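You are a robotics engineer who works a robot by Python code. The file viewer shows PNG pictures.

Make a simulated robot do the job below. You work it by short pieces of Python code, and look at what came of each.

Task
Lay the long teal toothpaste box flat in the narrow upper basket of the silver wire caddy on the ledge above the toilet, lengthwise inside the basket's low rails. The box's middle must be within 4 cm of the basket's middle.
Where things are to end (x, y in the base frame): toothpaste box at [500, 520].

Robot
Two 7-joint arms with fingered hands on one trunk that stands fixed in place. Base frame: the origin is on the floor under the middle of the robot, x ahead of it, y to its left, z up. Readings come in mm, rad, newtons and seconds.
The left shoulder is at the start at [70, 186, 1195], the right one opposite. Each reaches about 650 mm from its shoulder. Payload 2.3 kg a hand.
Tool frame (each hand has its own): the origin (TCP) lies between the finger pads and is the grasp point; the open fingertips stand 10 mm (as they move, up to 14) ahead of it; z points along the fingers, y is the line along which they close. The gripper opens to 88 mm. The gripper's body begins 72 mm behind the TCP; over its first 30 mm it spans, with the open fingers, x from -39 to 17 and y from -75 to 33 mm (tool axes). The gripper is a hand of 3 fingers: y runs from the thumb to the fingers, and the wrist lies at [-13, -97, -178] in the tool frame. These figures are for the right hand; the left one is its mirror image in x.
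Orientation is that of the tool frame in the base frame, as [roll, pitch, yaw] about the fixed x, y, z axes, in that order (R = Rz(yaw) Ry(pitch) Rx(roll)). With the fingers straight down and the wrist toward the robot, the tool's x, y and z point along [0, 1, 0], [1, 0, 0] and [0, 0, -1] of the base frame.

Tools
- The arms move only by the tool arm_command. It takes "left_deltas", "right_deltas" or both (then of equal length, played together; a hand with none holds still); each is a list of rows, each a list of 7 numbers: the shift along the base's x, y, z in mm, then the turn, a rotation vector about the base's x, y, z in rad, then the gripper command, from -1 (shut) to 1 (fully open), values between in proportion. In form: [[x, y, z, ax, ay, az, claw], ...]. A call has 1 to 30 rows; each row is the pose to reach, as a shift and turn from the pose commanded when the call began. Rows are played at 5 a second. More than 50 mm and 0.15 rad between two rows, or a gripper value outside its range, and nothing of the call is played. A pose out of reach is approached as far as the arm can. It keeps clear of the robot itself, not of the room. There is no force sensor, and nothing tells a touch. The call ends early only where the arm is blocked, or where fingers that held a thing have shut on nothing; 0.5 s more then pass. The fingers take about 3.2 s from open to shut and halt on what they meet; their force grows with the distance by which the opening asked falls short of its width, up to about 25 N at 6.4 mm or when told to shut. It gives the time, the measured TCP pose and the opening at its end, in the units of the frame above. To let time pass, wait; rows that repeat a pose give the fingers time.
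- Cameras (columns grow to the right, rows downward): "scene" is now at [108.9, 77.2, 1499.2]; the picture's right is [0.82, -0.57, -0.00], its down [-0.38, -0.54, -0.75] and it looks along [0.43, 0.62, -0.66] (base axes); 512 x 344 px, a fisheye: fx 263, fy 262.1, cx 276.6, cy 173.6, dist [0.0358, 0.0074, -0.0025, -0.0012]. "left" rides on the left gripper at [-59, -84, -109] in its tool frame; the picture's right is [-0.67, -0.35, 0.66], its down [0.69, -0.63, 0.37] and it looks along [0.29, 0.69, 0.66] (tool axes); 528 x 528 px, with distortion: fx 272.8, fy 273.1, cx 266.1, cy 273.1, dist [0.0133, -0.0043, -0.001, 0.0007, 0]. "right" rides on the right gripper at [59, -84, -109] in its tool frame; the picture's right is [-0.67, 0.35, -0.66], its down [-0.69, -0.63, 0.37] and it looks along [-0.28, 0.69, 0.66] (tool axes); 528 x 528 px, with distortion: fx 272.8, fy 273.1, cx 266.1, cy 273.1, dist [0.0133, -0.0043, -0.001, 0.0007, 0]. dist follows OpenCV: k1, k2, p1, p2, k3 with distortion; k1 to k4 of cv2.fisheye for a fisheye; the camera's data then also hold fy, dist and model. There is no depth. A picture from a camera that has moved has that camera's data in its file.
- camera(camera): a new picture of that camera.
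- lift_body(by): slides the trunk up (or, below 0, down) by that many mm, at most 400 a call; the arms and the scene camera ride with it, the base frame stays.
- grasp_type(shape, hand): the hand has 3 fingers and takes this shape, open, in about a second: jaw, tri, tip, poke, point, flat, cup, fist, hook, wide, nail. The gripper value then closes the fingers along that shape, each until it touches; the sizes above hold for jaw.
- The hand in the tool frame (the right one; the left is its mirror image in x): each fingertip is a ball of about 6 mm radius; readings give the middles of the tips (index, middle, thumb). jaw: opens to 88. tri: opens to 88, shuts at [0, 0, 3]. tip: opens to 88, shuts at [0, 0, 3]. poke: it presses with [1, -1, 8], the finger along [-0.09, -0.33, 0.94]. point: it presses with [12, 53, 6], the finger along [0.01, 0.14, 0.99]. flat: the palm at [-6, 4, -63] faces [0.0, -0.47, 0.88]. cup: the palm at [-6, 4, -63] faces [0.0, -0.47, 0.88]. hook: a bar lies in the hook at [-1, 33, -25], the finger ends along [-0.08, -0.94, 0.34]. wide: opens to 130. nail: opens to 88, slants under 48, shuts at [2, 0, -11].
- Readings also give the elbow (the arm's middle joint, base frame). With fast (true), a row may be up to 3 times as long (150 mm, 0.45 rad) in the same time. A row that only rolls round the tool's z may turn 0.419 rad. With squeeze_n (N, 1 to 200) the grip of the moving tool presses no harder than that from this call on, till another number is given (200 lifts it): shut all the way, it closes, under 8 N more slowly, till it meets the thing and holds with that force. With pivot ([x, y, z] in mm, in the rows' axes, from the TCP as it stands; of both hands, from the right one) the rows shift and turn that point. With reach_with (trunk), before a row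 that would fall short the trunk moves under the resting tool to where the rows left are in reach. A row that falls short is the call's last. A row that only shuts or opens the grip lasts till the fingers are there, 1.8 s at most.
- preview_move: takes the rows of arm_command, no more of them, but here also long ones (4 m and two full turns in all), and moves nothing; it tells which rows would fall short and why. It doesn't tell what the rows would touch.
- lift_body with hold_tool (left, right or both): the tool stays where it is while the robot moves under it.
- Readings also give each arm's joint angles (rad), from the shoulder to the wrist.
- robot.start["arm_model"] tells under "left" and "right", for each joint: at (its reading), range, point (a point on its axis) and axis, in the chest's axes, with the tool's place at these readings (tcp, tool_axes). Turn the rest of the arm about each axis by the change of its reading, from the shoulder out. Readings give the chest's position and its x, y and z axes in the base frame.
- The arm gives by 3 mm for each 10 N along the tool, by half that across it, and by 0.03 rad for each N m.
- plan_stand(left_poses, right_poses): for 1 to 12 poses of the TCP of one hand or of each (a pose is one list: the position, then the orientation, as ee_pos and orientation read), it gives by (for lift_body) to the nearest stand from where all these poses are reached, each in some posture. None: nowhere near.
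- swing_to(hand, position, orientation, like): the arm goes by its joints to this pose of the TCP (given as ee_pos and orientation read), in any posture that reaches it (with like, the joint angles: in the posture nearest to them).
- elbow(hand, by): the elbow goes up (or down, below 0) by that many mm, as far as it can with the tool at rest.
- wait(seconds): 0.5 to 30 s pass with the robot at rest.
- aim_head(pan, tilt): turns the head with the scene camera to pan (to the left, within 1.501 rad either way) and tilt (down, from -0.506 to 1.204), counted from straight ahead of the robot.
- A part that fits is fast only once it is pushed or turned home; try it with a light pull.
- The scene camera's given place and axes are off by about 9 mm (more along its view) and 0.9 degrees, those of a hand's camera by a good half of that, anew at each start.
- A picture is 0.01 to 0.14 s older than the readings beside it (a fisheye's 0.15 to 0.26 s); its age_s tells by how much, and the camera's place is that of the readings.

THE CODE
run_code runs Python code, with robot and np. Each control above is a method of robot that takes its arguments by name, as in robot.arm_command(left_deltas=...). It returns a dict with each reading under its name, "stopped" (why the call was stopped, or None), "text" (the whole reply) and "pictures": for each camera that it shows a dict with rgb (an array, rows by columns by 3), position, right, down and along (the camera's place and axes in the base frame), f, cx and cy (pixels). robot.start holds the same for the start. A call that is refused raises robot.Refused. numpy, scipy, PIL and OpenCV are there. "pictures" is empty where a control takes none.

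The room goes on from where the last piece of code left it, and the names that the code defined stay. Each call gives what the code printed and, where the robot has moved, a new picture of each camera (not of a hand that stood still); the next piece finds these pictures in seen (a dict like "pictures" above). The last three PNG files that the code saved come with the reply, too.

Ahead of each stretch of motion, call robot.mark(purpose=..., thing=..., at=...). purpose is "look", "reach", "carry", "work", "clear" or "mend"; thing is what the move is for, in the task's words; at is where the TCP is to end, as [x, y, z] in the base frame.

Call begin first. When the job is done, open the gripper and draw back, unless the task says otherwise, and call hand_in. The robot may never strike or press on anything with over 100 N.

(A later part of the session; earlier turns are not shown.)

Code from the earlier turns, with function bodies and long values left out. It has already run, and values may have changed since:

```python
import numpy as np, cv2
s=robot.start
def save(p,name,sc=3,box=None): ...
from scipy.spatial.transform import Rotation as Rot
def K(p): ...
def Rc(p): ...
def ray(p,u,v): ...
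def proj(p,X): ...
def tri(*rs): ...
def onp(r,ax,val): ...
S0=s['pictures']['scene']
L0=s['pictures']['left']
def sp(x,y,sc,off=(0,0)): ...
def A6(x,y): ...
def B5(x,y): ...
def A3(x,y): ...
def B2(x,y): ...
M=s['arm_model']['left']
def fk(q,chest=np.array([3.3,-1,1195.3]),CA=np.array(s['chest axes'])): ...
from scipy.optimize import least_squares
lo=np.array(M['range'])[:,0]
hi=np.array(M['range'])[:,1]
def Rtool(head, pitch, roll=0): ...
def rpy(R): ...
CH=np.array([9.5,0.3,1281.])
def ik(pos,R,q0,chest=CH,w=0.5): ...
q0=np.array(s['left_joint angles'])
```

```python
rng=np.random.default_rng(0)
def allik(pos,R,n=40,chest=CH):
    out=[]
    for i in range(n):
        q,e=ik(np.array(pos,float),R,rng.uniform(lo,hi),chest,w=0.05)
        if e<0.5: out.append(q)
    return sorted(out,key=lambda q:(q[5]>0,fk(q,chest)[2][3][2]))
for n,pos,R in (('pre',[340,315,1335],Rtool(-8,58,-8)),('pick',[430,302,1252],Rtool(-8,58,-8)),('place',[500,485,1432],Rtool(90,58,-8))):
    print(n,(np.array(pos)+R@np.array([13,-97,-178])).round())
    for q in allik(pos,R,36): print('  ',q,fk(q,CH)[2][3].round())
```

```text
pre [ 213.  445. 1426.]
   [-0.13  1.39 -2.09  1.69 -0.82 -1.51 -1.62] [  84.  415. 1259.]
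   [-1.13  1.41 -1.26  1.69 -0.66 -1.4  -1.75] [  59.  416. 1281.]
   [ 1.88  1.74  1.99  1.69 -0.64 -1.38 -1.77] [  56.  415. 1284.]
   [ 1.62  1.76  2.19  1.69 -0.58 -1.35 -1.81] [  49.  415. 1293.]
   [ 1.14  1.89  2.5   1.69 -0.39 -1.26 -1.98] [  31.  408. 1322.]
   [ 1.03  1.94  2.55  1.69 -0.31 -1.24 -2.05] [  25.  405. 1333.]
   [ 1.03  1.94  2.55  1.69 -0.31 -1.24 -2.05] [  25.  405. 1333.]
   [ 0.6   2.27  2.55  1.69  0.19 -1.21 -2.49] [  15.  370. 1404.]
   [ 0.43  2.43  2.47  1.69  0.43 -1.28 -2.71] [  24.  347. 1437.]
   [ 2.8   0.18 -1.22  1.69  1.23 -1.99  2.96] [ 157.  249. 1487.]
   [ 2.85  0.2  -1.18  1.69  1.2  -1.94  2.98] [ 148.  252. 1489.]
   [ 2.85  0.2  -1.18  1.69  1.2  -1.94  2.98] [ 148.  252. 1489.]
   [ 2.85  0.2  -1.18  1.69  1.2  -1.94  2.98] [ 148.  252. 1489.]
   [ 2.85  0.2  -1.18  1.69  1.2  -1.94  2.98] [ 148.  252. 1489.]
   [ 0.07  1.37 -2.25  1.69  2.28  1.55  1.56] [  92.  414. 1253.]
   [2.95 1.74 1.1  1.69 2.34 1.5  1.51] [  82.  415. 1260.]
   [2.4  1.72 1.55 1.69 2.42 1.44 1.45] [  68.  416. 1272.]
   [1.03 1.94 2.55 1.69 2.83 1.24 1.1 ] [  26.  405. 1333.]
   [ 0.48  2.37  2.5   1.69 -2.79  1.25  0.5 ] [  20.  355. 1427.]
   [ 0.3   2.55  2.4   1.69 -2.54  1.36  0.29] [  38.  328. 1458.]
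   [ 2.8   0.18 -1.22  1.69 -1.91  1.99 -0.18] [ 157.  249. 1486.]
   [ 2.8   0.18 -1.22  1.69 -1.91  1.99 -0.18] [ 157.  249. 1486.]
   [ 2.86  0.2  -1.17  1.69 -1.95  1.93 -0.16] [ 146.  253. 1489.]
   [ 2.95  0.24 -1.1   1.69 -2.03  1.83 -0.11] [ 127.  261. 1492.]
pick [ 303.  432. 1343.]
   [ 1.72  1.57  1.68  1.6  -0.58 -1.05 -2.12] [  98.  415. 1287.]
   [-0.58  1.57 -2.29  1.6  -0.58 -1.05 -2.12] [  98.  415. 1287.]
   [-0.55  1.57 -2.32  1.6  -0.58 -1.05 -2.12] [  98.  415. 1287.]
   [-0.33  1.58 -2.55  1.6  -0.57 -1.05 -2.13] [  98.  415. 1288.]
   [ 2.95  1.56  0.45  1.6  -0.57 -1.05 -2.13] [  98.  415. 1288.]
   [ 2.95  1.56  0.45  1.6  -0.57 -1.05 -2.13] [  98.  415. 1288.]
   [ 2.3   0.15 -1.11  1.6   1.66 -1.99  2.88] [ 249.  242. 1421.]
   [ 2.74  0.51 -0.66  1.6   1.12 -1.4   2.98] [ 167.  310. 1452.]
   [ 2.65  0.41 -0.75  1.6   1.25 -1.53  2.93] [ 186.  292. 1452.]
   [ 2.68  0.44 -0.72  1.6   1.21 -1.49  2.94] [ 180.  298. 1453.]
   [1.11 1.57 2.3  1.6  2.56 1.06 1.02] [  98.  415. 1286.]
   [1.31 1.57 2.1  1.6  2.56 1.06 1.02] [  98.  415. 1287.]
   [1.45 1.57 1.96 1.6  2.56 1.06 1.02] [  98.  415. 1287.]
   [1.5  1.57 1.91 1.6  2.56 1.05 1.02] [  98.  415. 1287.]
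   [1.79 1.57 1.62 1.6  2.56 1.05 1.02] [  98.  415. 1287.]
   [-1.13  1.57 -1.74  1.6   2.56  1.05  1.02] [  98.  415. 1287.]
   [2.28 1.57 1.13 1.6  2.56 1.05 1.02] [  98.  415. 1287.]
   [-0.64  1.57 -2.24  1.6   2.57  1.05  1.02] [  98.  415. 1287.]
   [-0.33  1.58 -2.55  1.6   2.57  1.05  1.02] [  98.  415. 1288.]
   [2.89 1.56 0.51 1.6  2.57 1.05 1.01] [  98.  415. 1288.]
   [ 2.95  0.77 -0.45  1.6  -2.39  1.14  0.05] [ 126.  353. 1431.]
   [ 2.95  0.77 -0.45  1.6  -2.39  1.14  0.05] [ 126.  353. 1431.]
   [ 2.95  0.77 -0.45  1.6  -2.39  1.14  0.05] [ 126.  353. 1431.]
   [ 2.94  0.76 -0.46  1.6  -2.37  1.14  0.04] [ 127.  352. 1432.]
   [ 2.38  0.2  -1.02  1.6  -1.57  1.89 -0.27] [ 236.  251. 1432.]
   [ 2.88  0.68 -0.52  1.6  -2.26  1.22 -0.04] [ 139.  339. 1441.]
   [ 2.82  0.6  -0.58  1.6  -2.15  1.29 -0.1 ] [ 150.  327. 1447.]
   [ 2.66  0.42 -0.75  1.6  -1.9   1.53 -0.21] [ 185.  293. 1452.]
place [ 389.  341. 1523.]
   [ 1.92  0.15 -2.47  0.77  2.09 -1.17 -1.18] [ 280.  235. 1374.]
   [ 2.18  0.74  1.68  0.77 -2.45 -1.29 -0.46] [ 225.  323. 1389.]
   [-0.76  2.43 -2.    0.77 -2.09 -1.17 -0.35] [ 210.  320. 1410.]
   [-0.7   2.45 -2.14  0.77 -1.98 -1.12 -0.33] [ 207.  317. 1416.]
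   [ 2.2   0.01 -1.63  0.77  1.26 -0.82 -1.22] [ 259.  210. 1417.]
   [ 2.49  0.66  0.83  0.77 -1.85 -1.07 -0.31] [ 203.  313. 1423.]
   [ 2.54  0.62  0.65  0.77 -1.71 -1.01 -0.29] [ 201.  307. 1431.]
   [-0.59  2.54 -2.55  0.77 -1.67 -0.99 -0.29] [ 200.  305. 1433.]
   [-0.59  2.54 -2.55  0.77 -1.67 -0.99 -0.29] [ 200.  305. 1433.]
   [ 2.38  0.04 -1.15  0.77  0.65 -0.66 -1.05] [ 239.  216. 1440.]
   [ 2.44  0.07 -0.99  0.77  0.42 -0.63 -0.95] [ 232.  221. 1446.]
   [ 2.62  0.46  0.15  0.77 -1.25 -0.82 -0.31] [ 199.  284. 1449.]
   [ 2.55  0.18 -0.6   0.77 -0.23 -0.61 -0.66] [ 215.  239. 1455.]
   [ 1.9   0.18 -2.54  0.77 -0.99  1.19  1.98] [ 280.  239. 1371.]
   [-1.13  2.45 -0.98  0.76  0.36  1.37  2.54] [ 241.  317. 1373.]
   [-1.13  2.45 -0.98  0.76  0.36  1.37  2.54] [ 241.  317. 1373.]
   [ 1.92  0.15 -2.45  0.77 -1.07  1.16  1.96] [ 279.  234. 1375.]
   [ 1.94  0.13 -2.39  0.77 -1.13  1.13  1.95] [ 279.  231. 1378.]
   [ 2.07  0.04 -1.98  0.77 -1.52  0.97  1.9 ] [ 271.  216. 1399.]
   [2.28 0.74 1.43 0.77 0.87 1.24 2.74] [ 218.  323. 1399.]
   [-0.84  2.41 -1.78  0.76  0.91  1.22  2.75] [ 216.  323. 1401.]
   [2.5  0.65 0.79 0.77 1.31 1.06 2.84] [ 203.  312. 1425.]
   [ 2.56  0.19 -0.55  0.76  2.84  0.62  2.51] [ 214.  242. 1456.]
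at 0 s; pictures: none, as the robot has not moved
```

```python
def swiv(pts):
    S,E,W=pts[1],pts[3],pts[5];n=(W-S)/np.linalg.norm(W-S);u=np.array([0,0,1.])-n*n[2];u/=np.linalg.norm(u);v=np.cross(u,n)
    return np.arctan2((E-S)@v,(E-S)@u)
def iks(pos,R,sw,q0,chest):
    def f(q):
        p,Rt,pts=fk(q,chest)
        return np.r_[p-pos,200*Rot.from_matrix(Rt@R.T).as_rotvec(),100*(swiv(pts)-sw)]
    r=least_squares(f,q0);return r.x,np.linalg.norm(r.fun)
for cz in (1194,1281):
    ch=np.array([9.5,.3,cz])
    for n,pos,R in (('pre',[350,315,1320],Rtool(-8,58,-8)),('pick',[430,302,1252],Rtool(-8,58,-8)),('up',[400,310,1400],Rtool(-8,58,-8)),('mid',[420,400,1460],Rtool(45,58,-8))):
        print(cz,n);q=np.array([2.9,.4,-.8,1.6,.8,-1.4,-3.0]) if n!='mid' else np.array([2.9,.4,-.8,1.2,.2,-1.,-2.0])
        for sw in range(-20,161,20):
            q,e=iks(np.array(pos,float),R,np.radians(sw),q,ch);print('  ',sw,q,round(e,1),fk(q,ch)[2][3].round(),'marg',np.minimum(q-lo,hi-q).min().round(2))
```

```text
1194 pre
   -20 [ 2.8   0.15 -1.27  1.39  1.4  -2.12 -2.97] 0.0 [ 156.  243. 1401.] marg -0.12
   0 [ 3.    0.24 -1.04  1.39  1.17 -1.9  -2.9 ] 0.0 [ 117.  260. 1407.] marg -0.03
   20 [ 3.18  0.37 -0.81  1.39  0.94 -1.7  -2.78] 0.0 [  83.  285. 1401.] marg -0.21
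   40 [ 3.34  0.53 -0.6   1.39  0.68 -1.53 -2.62] 0.0 [  57.  314. 1384.] marg -0.37
   60 [ 3.46  0.72 -0.4   1.39  0.4  -1.41 -2.43] 0.0 [  43.  344. 1358.] marg -0.5
   80 [ 3.56  0.93 -0.2   1.39  0.09 -1.36 -2.2 ] 0.0 [  42.  372. 1325.] marg -0.59
   100 [ 3.59  1.14  0.05  1.39 -0.22 -1.37 -1.96] 0.0 [  54.  394. 1291.] marg -0.62
   120 [ 3.4   1.35  0.5   1.39 -0.51 -1.45 -1.75] 0.0 [  79.  407. 1259.] marg -0.44
   140 [ 2.22  1.43  1.95  1.39 -0.78 -1.59 -1.56] 0.0 [ 112.  410. 1232.] marg 0.41
   160 [ 1.56  1.26  2.87  1.39 -1.03 -1.78 -1.42] 0.0 [ 150.  403. 1215.] marg -0.31
1194 pick
   -20 [ 2.63  0.21 -0.99  1.4   1.45 -1.84 -3.08] 0.0 [ 194.  252. 1379.] marg -0.08
   0 [ 2.8   0.35 -0.76  1.4   1.2  -1.61 -3.02] 0.0 [ 161.  279. 1386.] marg -0.02
   20 [ 2.95  0.52 -0.55  1.4   0.93 -1.41 -2.91] 0.0 [ 132.  310. 1379.] marg 0.02
   40 [ 3.06  0.71 -0.34  1.4   0.63 -1.24 -2.74] 0.0 [ 111.  342. 1359.] marg -0.09
   60 [ 3.13  0.92 -0.12  1.4   0.28 -1.14 -2.51] 0.0 [  99.  371. 1329.] marg -0.17
   80 [ 3.12  1.14  0.16  1.4  -0.09 -1.12 -2.25] 0.0 [ 100.  393. 1292.] marg -0.16
   100 [ 2.85  1.34  0.7   1.4  -0.45 -1.18 -2.01] 0.0 [ 112.  406. 1253.] marg 0.12
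   120 [ 1.76  1.39  2.04  1.4  -0.78 -1.31 -1.81] 0.0 [ 134.  408. 1216.] marg 0.53
   140 [ 1.23  1.22  2.83  1.4  -1.06 -1.5  -1.66] 0.0 [ 163.  399. 1185.] marg -0.27
   160 [ 1.16  1.    3.17  1.4  -1.32 -1.72 -1.58] 0.0 [ 197.  380. 1166.] marg -0.6
1194 up
   -20 [ 2.68  0.4  -1.13  0.52  1.7  -2.03 -2.28] 0.0 [ 174.  294. 1372.] marg -0.02
   0 [ 2.76  0.44 -0.82  0.52  1.36 -1.94 -2.28] 0.0 [ 164.  300. 1373.] marg 0.07
   20 [ 2.82  0.51 -0.51  0.52  1.04 -1.85 -2.24] 0.0 [ 155.  308. 1372.] marg 0.15
   40 [ 2.86  0.59 -0.19  0.52  0.72 -1.78 -2.18] 0.0 [ 150.  318. 1367.] marg 0.11
   60 [ 2.86  0.68  0.15  0.52  0.39 -1.73 -2.1 ] 0.0 [ 147.  327. 1361.] marg 0.11
   80 [ 2.82  0.76  0.51  0.52  0.07 -1.71 -2.01] 0.0 [ 149.  336. 1352.] marg 0.14
   100 [ 2.74  0.82  0.9   0.52 -0.25 -1.72 -1.92] 0.0 [ 154.  342. 1344.] marg 0.22
   120 [ 2.63  0.86  1.33  0.52 -0.58 -1.75 -1.83] 0.0 [ 162.  345. 1336.] marg 0.25
   140 [ 2.5   0.86  1.77  0.52 -0.9  -1.82 -1.76] 0.0 [ 172.  346. 1329.] marg 0.19
   160 [ 2.38  0.83  2.19  0.52 -1.22 -1.9  -1.71] 0.0 [ 182.  342. 1324.] marg 0.11
1194 mid
   -20 [ 2.83  0.22 -1.14  0.54  1.17 -1.37 -1.8 ] 0.0 [ 152.  256. 1399.] marg 0.14
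   0 [ 2.9   0.26 -0.83  0.54  0.82 -1.29 -1.75] 0.0 [ 141.  263. 1400.] marg 0.06
   20 [ 2.96  0.34 -0.5   0.54  0.46 -1.23 -1.67] 0.0 [ 133.  272. 1399.] marg 0.01
   40 [ 2.99  0.42 -0.18  0.54  0.09 -1.2  -1.57] 0.0 [ 128.  283. 1395.] marg -0.03
   60 [ 3.    0.51  0.16  0.54 -0.28 -1.21 -1.47] 0.0 [ 127.  295. 1390.] marg -0.03
   80 [ 2.96  0.59  0.51  0.54 -0.65 -1.26 -1.38] 0.0 [ 130.  305. 1383.] marg 0.01
   100 [ 2.89  0.66  0.89  0.54 -1.   -1.33 -1.31] 0.0 [ 137.  313. 1376.] marg 0.08
   120 [ 2.79  0.7   1.3   0.54 -1.35 -1.42 -1.27] 0.0 [ 147.  317. 1369.] marg 0.18
   140 [ 2.67  0.71  1.71  0.54 -1.68 -1.51 -1.26] 0.0 [ 158.  318. 1363.] marg 0.3
   160 [ 2.56  0.68  2.12  0.54 -2.02 -1.6  -1.29] 0.0 [ 170.  315. 1360.] marg 0.4
1281 pre
   -20 [ 2.73  0.19 -1.21  1.71  1.27 -1.98 -3.37] 0.0 [ 171.  250. 1480.] marg -0.37
   0 [ 2.96  0.3  -1.03  1.71  1.08 -1.73 -3.26] 0.0 [ 125.  273. 1488.] marg -0.26
   20 [ 3.18  0.45 -0.86  1.71  0.87 -1.51 -3.11] 0.0 [  82.  301. 1480.] marg -0.22
   40 [ 3.39  0.63 -0.73  1.71  0.62 -1.32 -2.91] 0.0 [  48.  333. 1456.] marg -0.43
   60 [ 3.61  0.82 -0.63  1.71  0.32 -1.2  -2.65] 0.0 [  26.  363. 1419.] marg -0.64
   80 [ 3.85  1.03 -0.58  1.71 -0.01 -1.16 -2.36] 0.0 [  21.  389. 1374.] marg -0.88
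   100 [ 4.2   1.24 -0.66  1.71 -0.34 -1.21 -2.07] 0.0 [  31.  407. 1326.] marg -1.23
   120 [ 5.05  1.4  -1.25  1.71 -0.64 -1.33 -1.82] 0.0 [  56.  416. 1281.] marg -2.09
   140 [ 6.36  1.33 -2.3   1.71 -0.88 -1.52 -1.63] 0.0 [  93.  413. 1245.] marg -3.39
   160 [ 6.87  1.14 -2.54  1.71 -1.09 -1.75 -1.48] 0.0 [ 138.  399. 1221.] marg -3.9
1281 pick
   -20 [ 2.5   0.28 -0.91  1.6   1.44 -1.74 -3.4 ] 0.0 [ 216.  267. 1444.] marg -0.4
   0 [ 2.68  0.44 -0.72  1.6   1.2  -1.49 -3.34] 0.0 [ 179.  298. 1453.] marg -0.33
   20 [ 2.85  0.64 -0.55  1.6   0.94 -1.26 -3.21] 0.0 [ 145.  332. 1444.] marg -0.21
   40 [ 3.    0.85 -0.4   1.6   0.63 -1.08 -3.01] 0.0 [ 117.  364. 1420.] marg -0.03
   60 [ 3.14  1.08 -0.26  1.6   0.25 -0.96 -2.74] 0.0 [  98.  391. 1383.] marg -0.17
   80 [ 3.26  1.32 -0.12  1.6  -0.17 -0.95 -2.42] 0.0 [  91.  409. 1338.] marg -0.3
   100 [ 3.19  1.56  0.2   1.6  -0.56 -1.05 -2.14] 0.0 [  97.  415. 1289.] marg -0.22
   120 [ 3.54  1.8   0.11  1.6  -0.89 -1.22 -1.92] 0.0 [ 116.  410. 1244.] marg -0.57
   140 [ 3.66  2.04  0.24  1.6  -1.15 -1.44 -1.78] 0.0 [ 143.  393. 1207.] marg -0.7
   160 [ 3.8   2.26  0.38  1.6  -1.39 -1.69 -1.71] 0.0 [ 178.  368. 1183.] marg -0.83
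1281 up
   -20 [ 2.72  0.2  -1.12  1.25  1.47 -1.98 -2.88] 0.0 [ 174.  252. 1478.] marg 0.03
   0 [ 2.89  0.31 -0.87  1.25  1.2  -1.78 -2.83] 0.0 [ 142.  272. 1483.] marg 0.07
   20 [ 3.04  0.45 -0.63  1.25  0.94 -1.59 -2.73] 0.0 [ 115.  298. 1478.] marg -0.07
   40 [ 3.15  0.62 -0.4   1.25  0.65 -1.44 -2.58] 0.0 [  95.  327. 1462.] marg -0.18
   60 [ 3.22  0.81 -0.16  1.25  0.34 -1.34 -2.39] 0.0 [  85.  354. 1437.] marg -0.26
   80 [ 3.23  1.01  0.12  1.25  0.01 -1.3  -2.17] 0.0 [  87.  378. 1407.] marg -0.26
   100 [ 3.09  1.19  0.53  1.25 -0.33 -1.34 -1.96] 0.0 [ 100.  395. 1375.] marg -0.12
   120 [ 2.59  1.32  1.3   1.25 -0.64 -1.43 -1.77] 0.0 [ 122.  402. 1345.] marg 0.38
   140 [ 1.88  1.27  2.28  1.25 -0.93 -1.58 -1.62] 0.0 [ 152.  400. 1320.] marg 0.29
   160 [ 1.59  1.1   2.84  1.25 -1.19 -1.77 -1.51] 0.0 [ 184.  387. 1304.] marg -0.27
1281 mid
   -20 [ 2.9  -0.05 -1.13  1.38  1.37 -1.15 -2.36] 0.0 [ 139.  196. 1502.] marg 0.06
   0 [ 3.08  0.07 -0.85  1.38  1.06 -0.94 -2.27] 0.0 [ 104.  219. 1507.] marg -0.12
   20 [ 3.23  0.23 -0.6   1.38  0.66 -0.76 -2.07] 0.0 [  76.  251. 1502.] marg -0.26
   40 [ 3.33  0.42 -0.36  1.38  0.15 -0.67 -1.75] 0.0 [  58.  286. 1487.] marg -0.36
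   60 [ 3.39  0.62 -0.11  1.38 -0.39 -0.7  -1.38] 0.0 [  53.  322. 1465.] marg -0.42
   80 [ 3.38  0.84  0.18  1.38 -0.85 -0.83 -1.11] 0.0 [  61.  354. 1438.] marg -0.41
   100 [ 3.25  1.04  0.56  1.38 -1.2  -1.03 -0.97] 0.0 [  82.  377. 1409.] marg -0.28
   120 [ 2.88  1.18  1.16  1.38 -1.49 -1.25 -0.91] 0.0 [ 112.  390. 1382.] marg 0.08
   140 [ 2.32  1.18  1.97  1.38 -1.75 -1.48 -0.92] 0.0 [ 148.  390. 1359.] marg 0.52
   160 [ 1.95  1.04  2.58  1.38 -2.02 -1.7  -0.99] 0.0 [ 186.  378. 1345.] marg -0.01
at 0 s; pictures: none, as the robot has not moved
```

```python
ch0=np.array([9.5,.3,1194.2])
Rpre=Rtool(-8,58,-6);ppre=np.array([345,315,1325.])
qpre,e=iks(ppre,Rpre,np.radians(132),np.array([2.4,1.3,1.7,1.3,-0.7,-1.6,-1.6]),ch0);print(qpre,e)
def showpath(qa,qb,ch):
    for t in np.linspace(0,1,13):
        q=qa+(qb-qa)*t;p,R,pts=fk(q,ch)
        print(round(t,2),'tcp',p.round(),'fing',(p+R@[0,60,5]).round(),'thumb',(p+R@[0,-55,5]).round(),'cam',(p+R@[-59,-84,-109]).round(),'wr',pts[5].round(),'el',pts[3].round())
showpath(q0,qpre,ch0)
print('lotion top',tri(A3(1324,287),B2(362,420)),'shampoo cap',onp(A3(1440,212),0,510),onp(B2(275,268),0,510))
def rows_to(p0,R0,poses,g):
    gs=g if hasattr(g,'__len__') else [g]*len(poses)
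    return [[*map(float,p-p0),*map(float,Rot.from_matrix(R@R0.T).as_rotvec()),float(gg)] for (p,R),gg in zip(poses,gs)]
from scipy.spatial.transform import Slerp
p0=np.array(s['left_ee_pos']);R0=Rot.from_euler('xyz',s['left_orientation']).as_matrix()
sl=Slerp([0,1],Rot.from_matrix([R0,Rpre]))
poses=[(p0+(ppre-p0)*t,sl(t).as_matrix()) for t in np.linspace(0,1,16)[1:]]
print(robot.preview_move(left_deltas=rows_to(p0,R0,poses,1))['text'])
```

```text
[ 2.97  1.41  1.11  1.38 -0.68 -1.55 -1.64] 5.798185620972158e-13
0.0 tcp [ 337.  186. 1343.] fing [ 397.  186. 1338.] thumb [ 282.  186. 1338.] cam [ 252.  127. 1452.] wr [ 239.  199. 1520.] el [ 131.  313. 1377.]
0.08 tcp [ 393.  203. 1389.] fing [ 451.  209. 1405.] thumb [ 344.  197. 1365.] cam [ 280.  146. 1468.] wr [ 239.  221. 1519.] el [ 128.  325. 1370.]
0.17 tcp [ 428.  229. 1449.] fing [ 477.  239. 1484.] thumb [ 390.  218. 1410.] cam [ 297.  169. 1489.] wr [ 238.  244. 1517.] el [ 125.  336. 1362.]
0.25 tcp [ 439.  255. 1512.] fing [ 473.  266. 1561.] thumb [ 416.  243. 1463.] cam [ 303.  192. 1507.] wr [ 236.  266. 1513.] el [ 122.  346. 1353.]
0.33 tcp [ 428.  274. 1568.] fing [ 446.  282. 1625.] thumb [ 421.  265. 1514.] cam [ 300.  213. 1518.] wr [ 235.  288. 1508.] el [ 119.  356. 1343.]
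0.42 tcp [ 403.  280. 1607.] fing [ 405.  282. 1668.] thumb [ 411.  278. 1553.] cam [ 293.  231. 1519.] wr [ 233.  310. 1501.] el [ 116.  365. 1333.]
0.5 tcp [ 375.  275. 1625.] fing [ 365.  266. 1683.] thumb [ 394.  282. 1573.] cam [ 285.  248. 1509.] wr [ 231.  331. 1493.] el [ 112.  374. 1322.]
0.58 tcp [ 353.  262. 1618.] fing [ 334.  241. 1671.] thumb [ 378.  279. 1572.] cam [ 278.  264. 1488.] wr [ 229.  351. 1484.] el [ 109.  381. 1311.]
0.67 tcp [ 341.  248. 1587.] fing [ 319.  215. 1633.] thumb [ 370.  275. 1549.] cam [ 275.  284. 1458.] wr [ 227.  371. 1473.] el [ 106.  388. 1299.]
0.75 tcp [ 340.  241. 1537.] fing [ 319.  198. 1573.] thumb [ 368.  278. 1506.] cam [ 272.  310. 1423.] wr [ 224.  390. 1462.] el [ 103.  395. 1287.]
0.83 tcp [ 347.  250. 1472.] fing [ 329.  197. 1497.] thumb [ 371.  293. 1449.] cam [ 266.  342. 1387.] wr [ 222.  408. 1449.] el [ 101.  400. 1274.]
0.92 tcp [ 351.  275. 1399.] fing [ 340.  217. 1413.] thumb [ 370.  324. 1383.] cam [ 254.  379. 1353.] wr [ 220.  425. 1434.] el [  98.  405. 1262.]
1.0 tcp [ 345.  315. 1325.] fing [ 341.  255. 1329.] thumb [ 357.  368. 1317.] cam [ 234.  416. 1324.] wr [ 217.  441. 1419.] el [  95.  409. 1248.]
lotion top (array([ 281.3,  136.4, 1440.5]), [0.9, 0.9]) shampoo cap [ 510.   167.8 1422.6] [ 510.   182.6 1415.4]
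left hand would fall short: row 6, 7, 8, 9, 10, 11, 12, 13, 14, 15 (row 6: joint 7 at its end (1 is at the shoulder); short by 3.0 mm and 0.052 rad; another posture of the arm reaches the last pose; with reach_with the robot looks for a place from which the rows are in reach)
left fingertips at the last pose, as now bent (base frame): [[335.0, 266.0, 1325.0], [343.0, 265.0, 1337.0], [351.0, 364.0, 1319.0]]
at 0 s; pictures: scene
```

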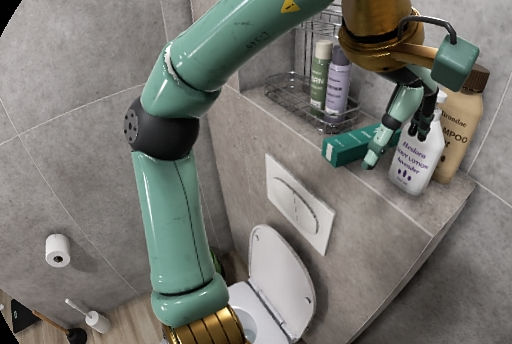

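```python
qpre,e=iks(ppre,Rpre,np.radians(140),np.array([2.2,1.4,1.9,1.3,2.4,1.6,1.55]),ch0);print(qpre,e)
showpath(q0,qpre,ch0)
print('lotion pump',onp(A3(1324,287),0,425),onp(B2(362,420),0,425))
for pit,roll in ((55,-8),(58,-15),(65,-8),(65,-15),(72,-10)):
  for pos in ([500,485,1432],[495,480,1480]):
    q=np.array([2.5,.65,.79,.77,1.31,1.06,2.84]);print(pit,roll,pos)
    for sw in (40,80,120,160):
        q,e=iks(np.array(pos,float),Rtool(90,pit,roll),np.radians(sw),q,CH);print('   ',sw,q,round(e,1))
```

```text
[2.41 1.42 1.77 1.38 2.36 1.61 1.57] 2.358068084133843e-13
0.0 tcp [ 337.  186. 1343.] fing [ 397.  186. 1338.] thumb [ 282.  186. 1338.] cam [ 252.  127. 1452.] wr [ 239.  199. 1520.] el [ 131.  313. 1377.]
0.08 tcp [ 341.  178. 1345.] fing [ 400.  190. 1336.] thumb [ 288.  164. 1343.] cam [ 273.  135. 1471.] wr [ 243.  219. 1517.] el [ 135.  324. 1368.]
0.17 tcp [ 347.  174. 1350.] fing [ 401.  196. 1333.] thumb [ 299.  149. 1357.] cam [ 294.  155. 1488.] wr [ 246.  239. 1513.] el [ 138.  335. 1357.]
0.25 tcp [ 354.  176. 1357.] fing [ 400.  204. 1329.] thumb [ 314.  144. 1376.] cam [ 315.  185. 1501.] wr [ 249.  260. 1508.] el [ 140.  346. 1346.]
0.33 tcp [ 362.  183. 1364.] fing [ 397.  211. 1324.] thumb [ 332.  149. 1396.] cam [ 332.  224. 1505.] wr [ 250.  282. 1502.] el [ 141.  356. 1335.]
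0.42 tcp [ 369.  196. 1369.] fing [ 392.  218. 1318.] thumb [ 352.  167. 1413.] cam [ 344.  267. 1498.] wr [ 251.  303. 1494.] el [ 141.  365. 1323.]
0.5 tcp [ 375.  212. 1371.] fing [ 385.  223. 1313.] thumb [ 371.  194. 1423.] cam [ 349.  310. 1482.] wr [ 250.  324. 1486.] el [ 140.  373. 1311.]
0.58 tcp [ 379.  232. 1370.] fing [ 378.  228. 1309.] thumb [ 386.  228. 1424.] cam [ 346.  350. 1456.] wr [ 249.  345. 1476.] el [ 138.  381. 1299.]
0.67 tcp [ 379.  252. 1364.] fing [ 369.  232. 1308.] thumb [ 396.  265. 1415.] cam [ 335.  382. 1425.] wr [ 245.  366. 1466.] el [ 134.  388. 1286.]
0.75 tcp [ 376.  272. 1355.] fing [ 361.  236. 1310.] thumb [ 398.  301. 1397.] cam [ 316.  404. 1392.] wr [ 241.  386. 1455.] el [ 130.  395. 1274.]
0.83 tcp [ 369.  289. 1345.] fing [ 353.  240. 1314.] thumb [ 392.  332. 1372.] cam [ 292.  416. 1362.] wr [ 235.  405. 1444.] el [ 124.  400. 1262.]
0.92 tcp [ 358.  304. 1334.] fing [ 347.  246. 1320.] thumb [ 378.  355. 1344.] cam [ 263.  420. 1338.] wr [ 227.  424. 1432.] el [ 117.  405. 1250.]
1.0 tcp [ 345.  315. 1325.] fing [ 341.  255. 1329.] thumb [ 357.  368. 1317.] cam [ 234.  416. 1324.] wr [ 217.  441. 1419.] el [ 110.  409. 1239.]
lotion pump [ 425.   184.2 1391.2] [ 425.   188.4 1384.3]
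55 -8 [500, 485, 1432]
    40 [2.57 0.49 0.27 0.66 1.89 0.89 2.75] 0.0
    80 [2.42 0.66 1.02 0.67 1.23 1.12 2.75] 0.0
    120 [2.15 0.69 1.86 0.67 0.62 1.31 2.6 ] 0.0
    160 [1.94 0.55 2.64 0.67 0.01 1.38 2.38] 0.0
55 -8 [495, 480, 1480]
    40 [2.43 0.4  0.52 0.21 1.9  1.05 2.46] 9.2
    80 [2.39 0.44 1.01 0.21 1.41 1.11 2.46] 9.2
    120 [2.32 0.45 1.66 0.21 0.8  1.17 2.43] 9.2
    160 [2.27 0.43 2.21 0.21 0.3  1.2  2.38] 9.2
58 -15 [500, 485, 1432]
    40 [2.71 0.53 0.2  0.98 1.59 0.76 3.14] 0.0
    80 [2.5  0.8  0.96 0.98 1.04 1.08 3.03] 0.0
    120 [2.05 0.84 1.92 0.98 0.52 1.32 2.77] 0.0
    160 [ 1.75  0.62  2.75  0.98 -0.03  1.4   2.44] 0.0
58 -15 [495, 480, 1480]
    40 [2.62 0.45 0.27 0.62 1.86 0.86 2.79] 0.0
    80 [2.48 0.61 1.01 0.62 1.2  1.08 2.78] 0.0
    120 [2.24 0.64 1.82 0.62 0.59 1.25 2.63] 0.0
    160 [ 2.05  0.52  2.6   0.62 -0.01  1.31  2.41] 0.0
65 -8 [500, 485, 1432]
    40 [2.65 0.51 0.26 0.94 1.51 0.84 3.03] 0.0
    80 [2.43 0.76 1.03 0.94 0.96 1.15 2.91] 0.0
    120 [2.01 0.78 1.95 0.94 0.42 1.36 2.65] 0.0
    160 [ 1.74  0.57  2.75  0.94 -0.14  1.4   2.32] 0.0
65 -8 [495, 480, 1480]
    40 [2.55 0.42 0.33 0.56 1.76 0.93 2.69] 0.0
    80 [2.42 0.56 1.07 0.56 1.1  1.12 2.65] 0.0
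    120 [2.21 0.58 1.86 0.56 0.49 1.26 2.51] 0.0
    160 [ 2.04  0.47  2.62  0.56 -0.13  1.3   2.31] 0.0
65 -15 [500, 485, 1432]
    40 [2.72 0.54 0.21 1.1  1.33 0.79 3.31] 0.0
    80 [2.47 0.83 0.98 1.1  0.85 1.12 3.1 ] 0.0
    120 [1.95 0.86 1.99 1.1  0.37 1.34 2.78] 0.0
    160 [ 1.64  0.61  2.81  1.1  -0.14  1.38  2.4 ] 0.0
65 -15 [495, 480, 1480]
    40 [2.68 0.47 0.27 0.83 1.57 0.83 3.  ] 0.0
    80 [2.49 0.68 1.02 0.83 0.99 1.1  2.9 ] 0.0
    120 [2.15 0.71 1.89 0.83 0.44 1.29 2.67] 0.0
    160 [ 1.9   0.54  2.68  0.83 -0.13  1.33  2.38] 0.0
72 -10 [500, 485, 1432]
    40 [2.68 0.54 0.25 1.11 1.22 0.86 3.27] 0.0
    80 [2.41 0.82 1.03 1.11 0.76 1.17 3.03] 0.0
    120 [1.9  0.84 2.02 1.11 0.27 1.36 2.68] 0.0
    160 [ 1.6   0.57  2.83  1.11 -0.24  1.36  2.3 ] 0.0
72 -10 [495, 480, 1480]
    40 [2.65 0.47 0.3  0.86 1.44 0.87 2.98] 0.0
    80 [2.45 0.68 1.06 0.86 0.88 1.14 2.84] 0.0
    120 [2.1  0.7  1.93 0.86 0.33 1.31 2.58] 0.0
    160 [ 1.85  0.51  2.71  0.86 -0.23  1.33  2.28] 0.0
at 0 s; pictures: none, as the robot has not moved
```

```python
ppre=np.array([335,312,1322.])
qpre,e=iks(ppre,Rpre,np.radians(140),qpre,ch0);print(qpre)
def path1(t):
    p,R,_=fk(q0+(qpre-q0)*t,ch0)
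    b=np.sin(np.pi*t**0.7)
    return p+b*np.array([-45,45,5.]),Rot.from_matrix(R).as_matrix()
ts=np.linspace(0,1,301);PP=[path1(t) for t in ts]
ang=np.r_[0,np.cumsum([Rot.from_matrix(b[1]@a[1].T).magnitude() for a,b in zip(PP,PP[1:])])];print(ang[-1])
poses=[path1(t) for t in np.interp(np.linspace(0,ang[-1],31)[1:],ang,ts)]
for p,R in poses[::2]: print(p.round(),'fing',(p+R@[0,62,5]).round(),'knuckle',(p+R@[0,55,-45]).round(),'thumb',(p+R@[0,-55,5]).round(),'cam',(p+R@[-59,-84,-109]).round(),'wr',(p+R@[13,-97,-178]).round())
rows1=rows_to(p0,R0,poses,1)
print(np.array(rows1)[:,3:6])
print(robot.preview_move(left_deltas=rows1)['text'])
```

```text
[2.57 1.46 1.61 1.44 2.39 1.6  1.59]
4.588934752964765
[ 325.  196. 1345.] fing [ 387.  202. 1339.] knuckle [ 380.  207. 1389.] thumb [ 270.  190. 1340.] cam [ 247.  143. 1461.] wr [ 227.  221. 1521.]
[ 315.  206. 1349.] fing [ 374.  221. 1339.] knuckle [ 366.  236. 1387.] thumb [ 262.  189. 1349.] cam [ 249.  167. 1478.] wr [ 215.  251. 1520.]
[ 310.  213. 1354.] fing [ 365.  237. 1337.] knuckle [ 355.  261. 1381.] thumb [ 262.  187. 1362.] cam [ 257.  193. 1493.] wr [ 207.  277. 1517.]
[ 309.  221. 1361.] fing [ 358.  250. 1334.] knuckle [ 345.  281. 1372.] thumb [ 268.  188. 1377.] cam [ 267.  223. 1504.] wr [ 202.  300. 1514.]
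[ 311.  229. 1367.] fing [ 351.  259. 1330.] knuckle [ 335.  296. 1362.] thumb [ 278.  194. 1394.] cam [ 277.  256. 1510.] wr [ 199.  320. 1509.]
[ 316.  238. 1372.] fing [ 346.  267. 1325.] knuckle [ 325.  305. 1350.] thumb [ 292.  205. 1409.] cam [ 286.  291. 1509.] wr [ 198.  338. 1504.]
[ 321.  249. 1375.] fing [ 341.  271. 1320.] knuckle [ 316.  310. 1339.] thumb [ 307.  221. 1421.] cam [ 294.  325. 1501.] wr [ 197.  354. 1498.]
[ 327.  260. 1376.] fing [ 337.  272. 1316.] knuckle [ 306.  310. 1329.] thumb [ 323.  242. 1428.] cam [ 298.  357. 1486.] wr [ 198.  368. 1490.]
[ 332.  272. 1374.] fing [ 334.  272. 1312.] knuckle [ 298.  306. 1322.] thumb [ 338.  265. 1429.] cam [ 299.  385. 1466.] wr [ 200.  381. 1483.]
[ 337.  283. 1370.] fing [ 331.  269. 1309.] knuckle [ 291.  299. 1318.] thumb [ 351.  289. 1423.] cam [ 295.  407. 1441.] wr [ 201.  392. 1474.]
[ 341.  293. 1363.] fing [ 329.  265. 1309.] knuckle [ 286.  291. 1318.] thumb [ 360.  313. 1411.] cam [ 288.  423. 1415.] wr [ 203.  402. 1465.]
[ 343.  301. 1355.] fing [ 327.  261. 1310.] knuckle [ 283.  282. 1321.] thumb [ 365.  333. 1393.] cam [ 277.  431. 1388.] wr [ 205.  412. 1455.]
[ 343.  307. 1345.] fing [ 327.  256. 1312.] knuckle [ 282.  274. 1327.] thumb [ 365.  349. 1372.] cam [ 264.  433. 1363.] wr [ 207.  420. 1445.]
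[ 341.  311. 1335.] fing [ 328.  253. 1317.] knuckle [ 284.  268. 1336.] thumb [ 361.  360. 1348.] cam [ 248.  428. 1342.] wr [ 207.  428. 1434.]
[ 337.  312. 1326.] fing [ 329.  250. 1323.] knuckle [ 287.  266. 1346.] thumb [ 352.  365. 1325.] cam [ 232.  419. 1326.] wr [ 208.  435. 1422.]
[[-0.12  0.    0.1 ]
 [-0.23  0.01  0.2 ]
 [-0.35  0.03  0.3 ]
 [-0.46  0.05  0.4 ]
 [-0.57  0.08  0.5 ]
 [-0.68  0.1   0.6 ]
 [-0.79  0.14  0.7 ]
 [-0.9   0.17  0.81]
 [-1.    0.21  0.91]
 [-1.1   0.26  1.02]
 [-1.2   0.31  1.13]
 [-1.29  0.36  1.24]
 [-1.38  0.41  1.35]
 [-1.47  0.47  1.46]
 [-1.55  0.54  1.58]
 [-1.63  0.6   1.69]
 [-1.7   0.68  1.81]
 [-1.76  0.76  1.93]
 [-1.82  0.84  2.05]
 [-1.87  0.93  2.18]
 [ 1.89 -1.01 -2.27]
 [ 1.75 -1.01 -2.19]
 [ 1.61 -1.   -2.1 ]
 [ 1.47 -1.   -2.02]
 [ 1.34 -0.99 -1.93]
 [ 1.2  -0.98 -1.84]
 [ 1.06 -0.97 -1.76]
 [ 0.93 -0.96 -1.67]
 [ 0.79 -0.94 -1.58]
 [ 0.66 -0.92 -1.49]]
left hand would fall short: row 21, 22, 23, 24, 25, 26, 27, 28, 29, 30 (row 21: joint 6, 7 at its end (1 is at the shoulder); short by 4.0 mm and 2.845 rad; another posture of the arm reaches the last pose; with reach_with the robot looks for a place from which the rows are in reach)
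left fingertips at the last pose, as now bent (base frame): [[325.0, 263.0, 1322.0], [333.0, 262.0, 1334.0], [341.0, 361.0, 1316.0]]
at 0 s; pictures: scene
```

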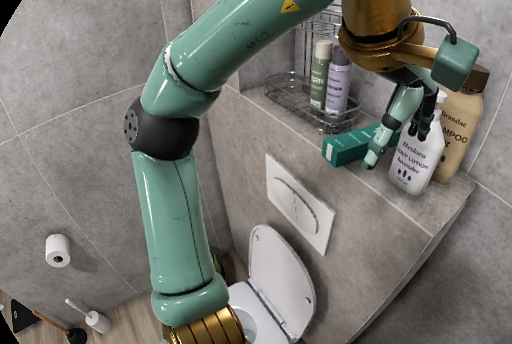

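```python
def rows_to(p0,R0,poses,g):
    gs=g if hasattr(g,'__len__') else [g]*len(poses)
    out=[];prev=np.zeros(3)
    for (p,R),gg in zip(poses,gs):
        v=Rot.from_matrix(R@R0.T).as_rotvec();n=np.linalg.norm(v)
        if n>1e-6:
            v2=v*(1-2*np.pi/n)
            if np.linalg.norm(v2-prev)<np.linalg.norm(v-prev): v=v2
        prev=v;out.append([*map(float,p-p0),*map(float,v),float(gg)])
    return out
print(robot.preview_move(left_deltas=rows_to(p0,R0,poses,1))['text'])
full=poses[1::2]+[(np.array([430,302,1252.]),Rpre),(np.array([410,305,1330.]),Rpre)]
print(robot.preview_move(left_deltas=rows_to(p0,R0,full,1))['text'])
```

```text
every row is in reach
left fingertips at the last pose, as now bent (base frame): [[325.0, 263.0, 1322.0], [333.0, 262.0, 1334.0], [341.0, 361.0, 1316.0]]
every row is in reach
left fingertips at the last pose, as now bent (base frame): [[400.0, 256.0, 1330.0], [408.0, 255.0, 1342.0], [416.0, 354.0, 1324.0]]
at 0 s; pictures: scene
```

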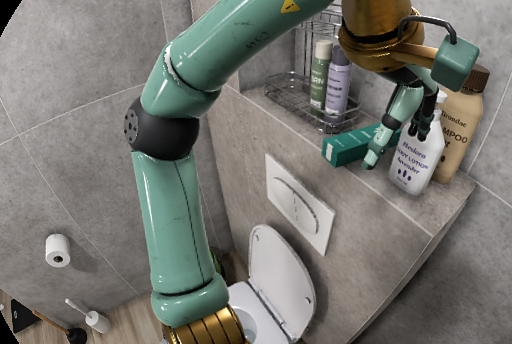

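```python
cmd=[p0.copy(),R0.copy()]
def pose(r): return np.array(r['left_ee_pos']),Rot.from_euler('xyz',r['left_orientation']).as_matrix()
def go(poses,g,**kw):
    r=robot.arm_command(left_deltas=rows_to(cmd[0],cmd[1],poses,g),**kw)
    cmd[0],cmd[1]=np.array(poses[-1][0],float),poses[-1][1]
    p,R=pose(r)
    print('stopped',r['stopped'],'t',r['time'],'pos',p,'err',p-cmd[0],'rot err',Rot.from_matrix(R@cmd[1].T).as_rotvec().round(3)*1000,'w',r['left_gripper_width'],'q',r['left_joint angles'],'chest',r['chest position'])
    if r['stopped']: print(r['text'])
    return r
poses=[path1(t) for t in np.interp(np.linspace(0,ang[-1],34)[1:],ang,ts)]
poses[-1]=(ppre,Rpre)
robot.mark(purpose='reach',thing='toothpaste box',at=ppre.tolist())
r=go(poses[:17],np.linspace(1,.55,17))
print(list(r['pictures']))
L1=robot.camera(camera='left')['pictures']['left'];S1=robot.camera(camera='scene')['pictures']['scene']
if not r['stopped']:
    r=go(poses[17:],.55)
save(L1,'a.png',2);save(S1,'b.png',3)
```

```text
stopped None t 4.6 pos [ 325.9  261.9 1374.6] err [-2.22 -0.8  -1.04] rot err [ 2.  1. -3.] w 67.9 q [2.813, 1.182, 1.477, 1.386, 2.224, 1.866, -0.4] chest [5.1, 1.1, 1195.2]
[]
stopped None t 8.2 pos [ 331.7  312.3 1322.8] err [-3.3  0.3  0.8] rot err [-6. -3. -3.] w 67.9 q [2.712, 1.47, 1.452, 1.457, 2.407, 1.58, 1.585] chest [3.4, 2.1, 1196.0]
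at 8 s; pictures: scene, left, a.png, b.png
```

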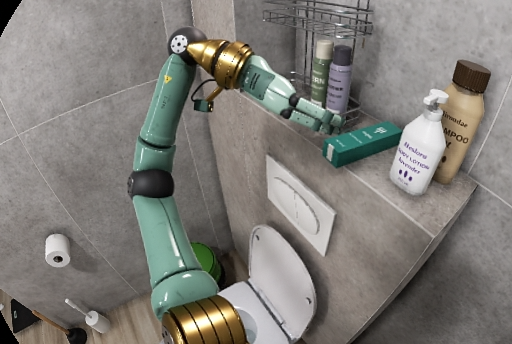

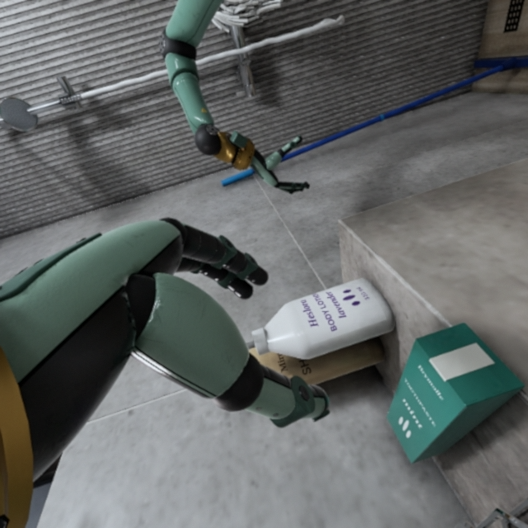

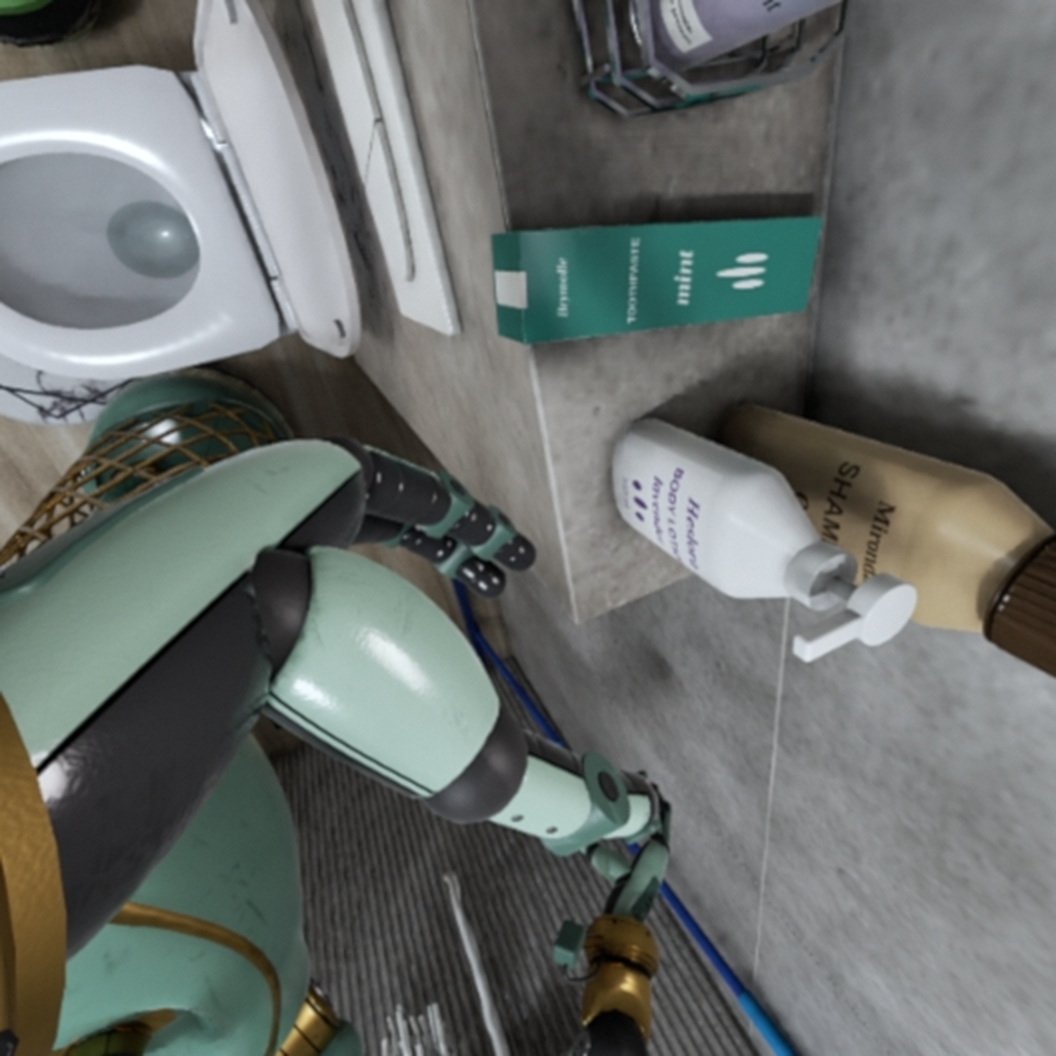

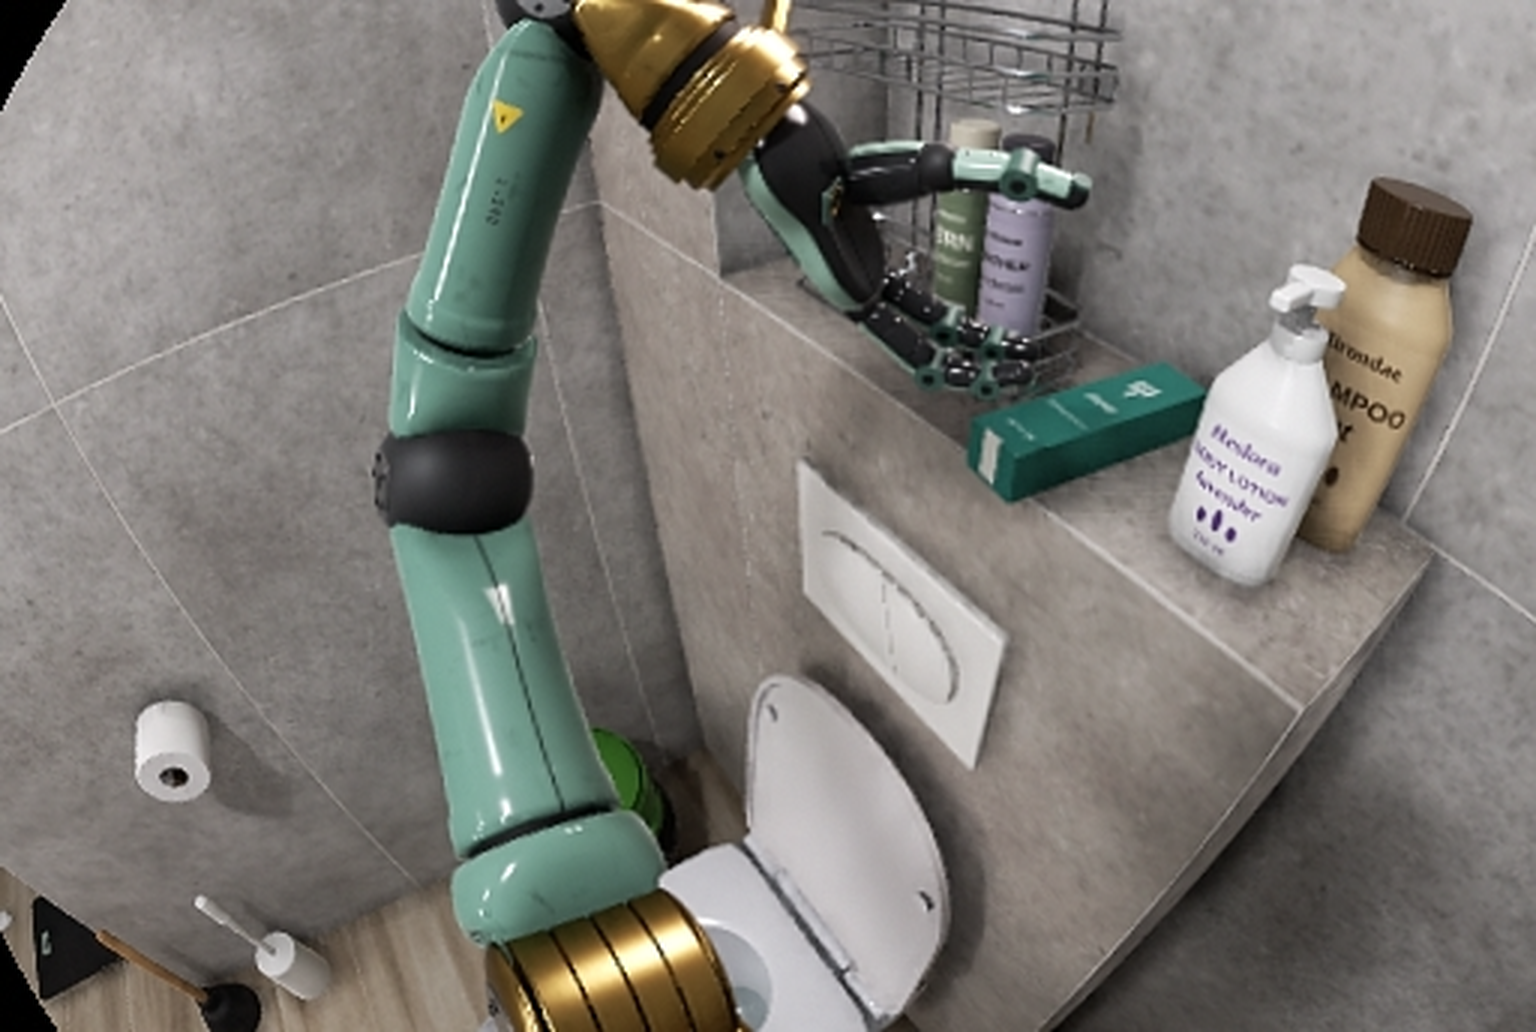

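```python
L2=robot.camera(camera='left')['pictures']['left'];S2=robot.camera(camera='scene')['pictures']['scene'];r2=r
robot.mark(purpose='look',thing='upper basket of the caddy',at=ppre.tolist())
r=robot.aim_head(pan=0.80,tilt=0.40);print(r['text']);r3=r
S3=robot.camera(camera='scene')['pictures']['scene']
save(S3,'a.png',3);save(L2,'b.png',5,(328,300,528,500))
for p in (L1,L2,S1,S2,S3): print(p['position'],p['along'])
```

```text
time: 9.4
left_ee_pos: [331.8, 312.3, 1322.8]
left_orientation: [2.937, -1.008, 0.028]
left_gripper_width: 67.9
left_shape: jaw
left_fingertips: [[-5.6, 39.9, 2.9], [8.6, 41.1, 3.4], [-0.9, -41.2, 1.1]]
left_joint angles: [2.712, 1.47, 1.454, 1.456, 2.407, 1.581, 1.581]
left_elbow: [91.3, 411.3, 1235.6]
right_ee_pos: [418.0, -184.4, 1150.9]
right_orientation: [-3.138, 0.001, 1.572]
right_gripper_width: 87.6
right_shape: jaw
right_fingertips: [[4.9, 48.7, 2.6], [-8.8, 50.0, 2.6], [-0.3, -49.3, 0.4]]
right_joint angles: [2.625, 0.852, 0.853, 1.974, 1.674, 1.103, -2.14]
right_elbow: [164.7, -345.4, 1331.0]
trunk travel left (down, up): [-753.0, 87.0]
chest position: [3.5, 2.0, 1196.0]
chest axes: [[1.0, 0.0, -0.0031], [0.0, 1.0, -0.0014], [0.0031, 0.0014, 1.0]]
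head pan, tilt: [0.799, 0.398]
[ 295.4  363.6 1480.6] [ 0.25 -0.53 -0.81]
[ 222.1  413.8 1320. ] [ 0.6  -0.8  -0.03]
[ 108.3   79.  1498.4] [ 0.43  0.62 -0.66]
[ 108.1   79.5 1499.3] [ 0.43  0.62 -0.66]
[ 127.6   77.  1530.9] [ 0.64  0.66 -0.39]
at 9 s; pictures: scene, a.png, b.png
```

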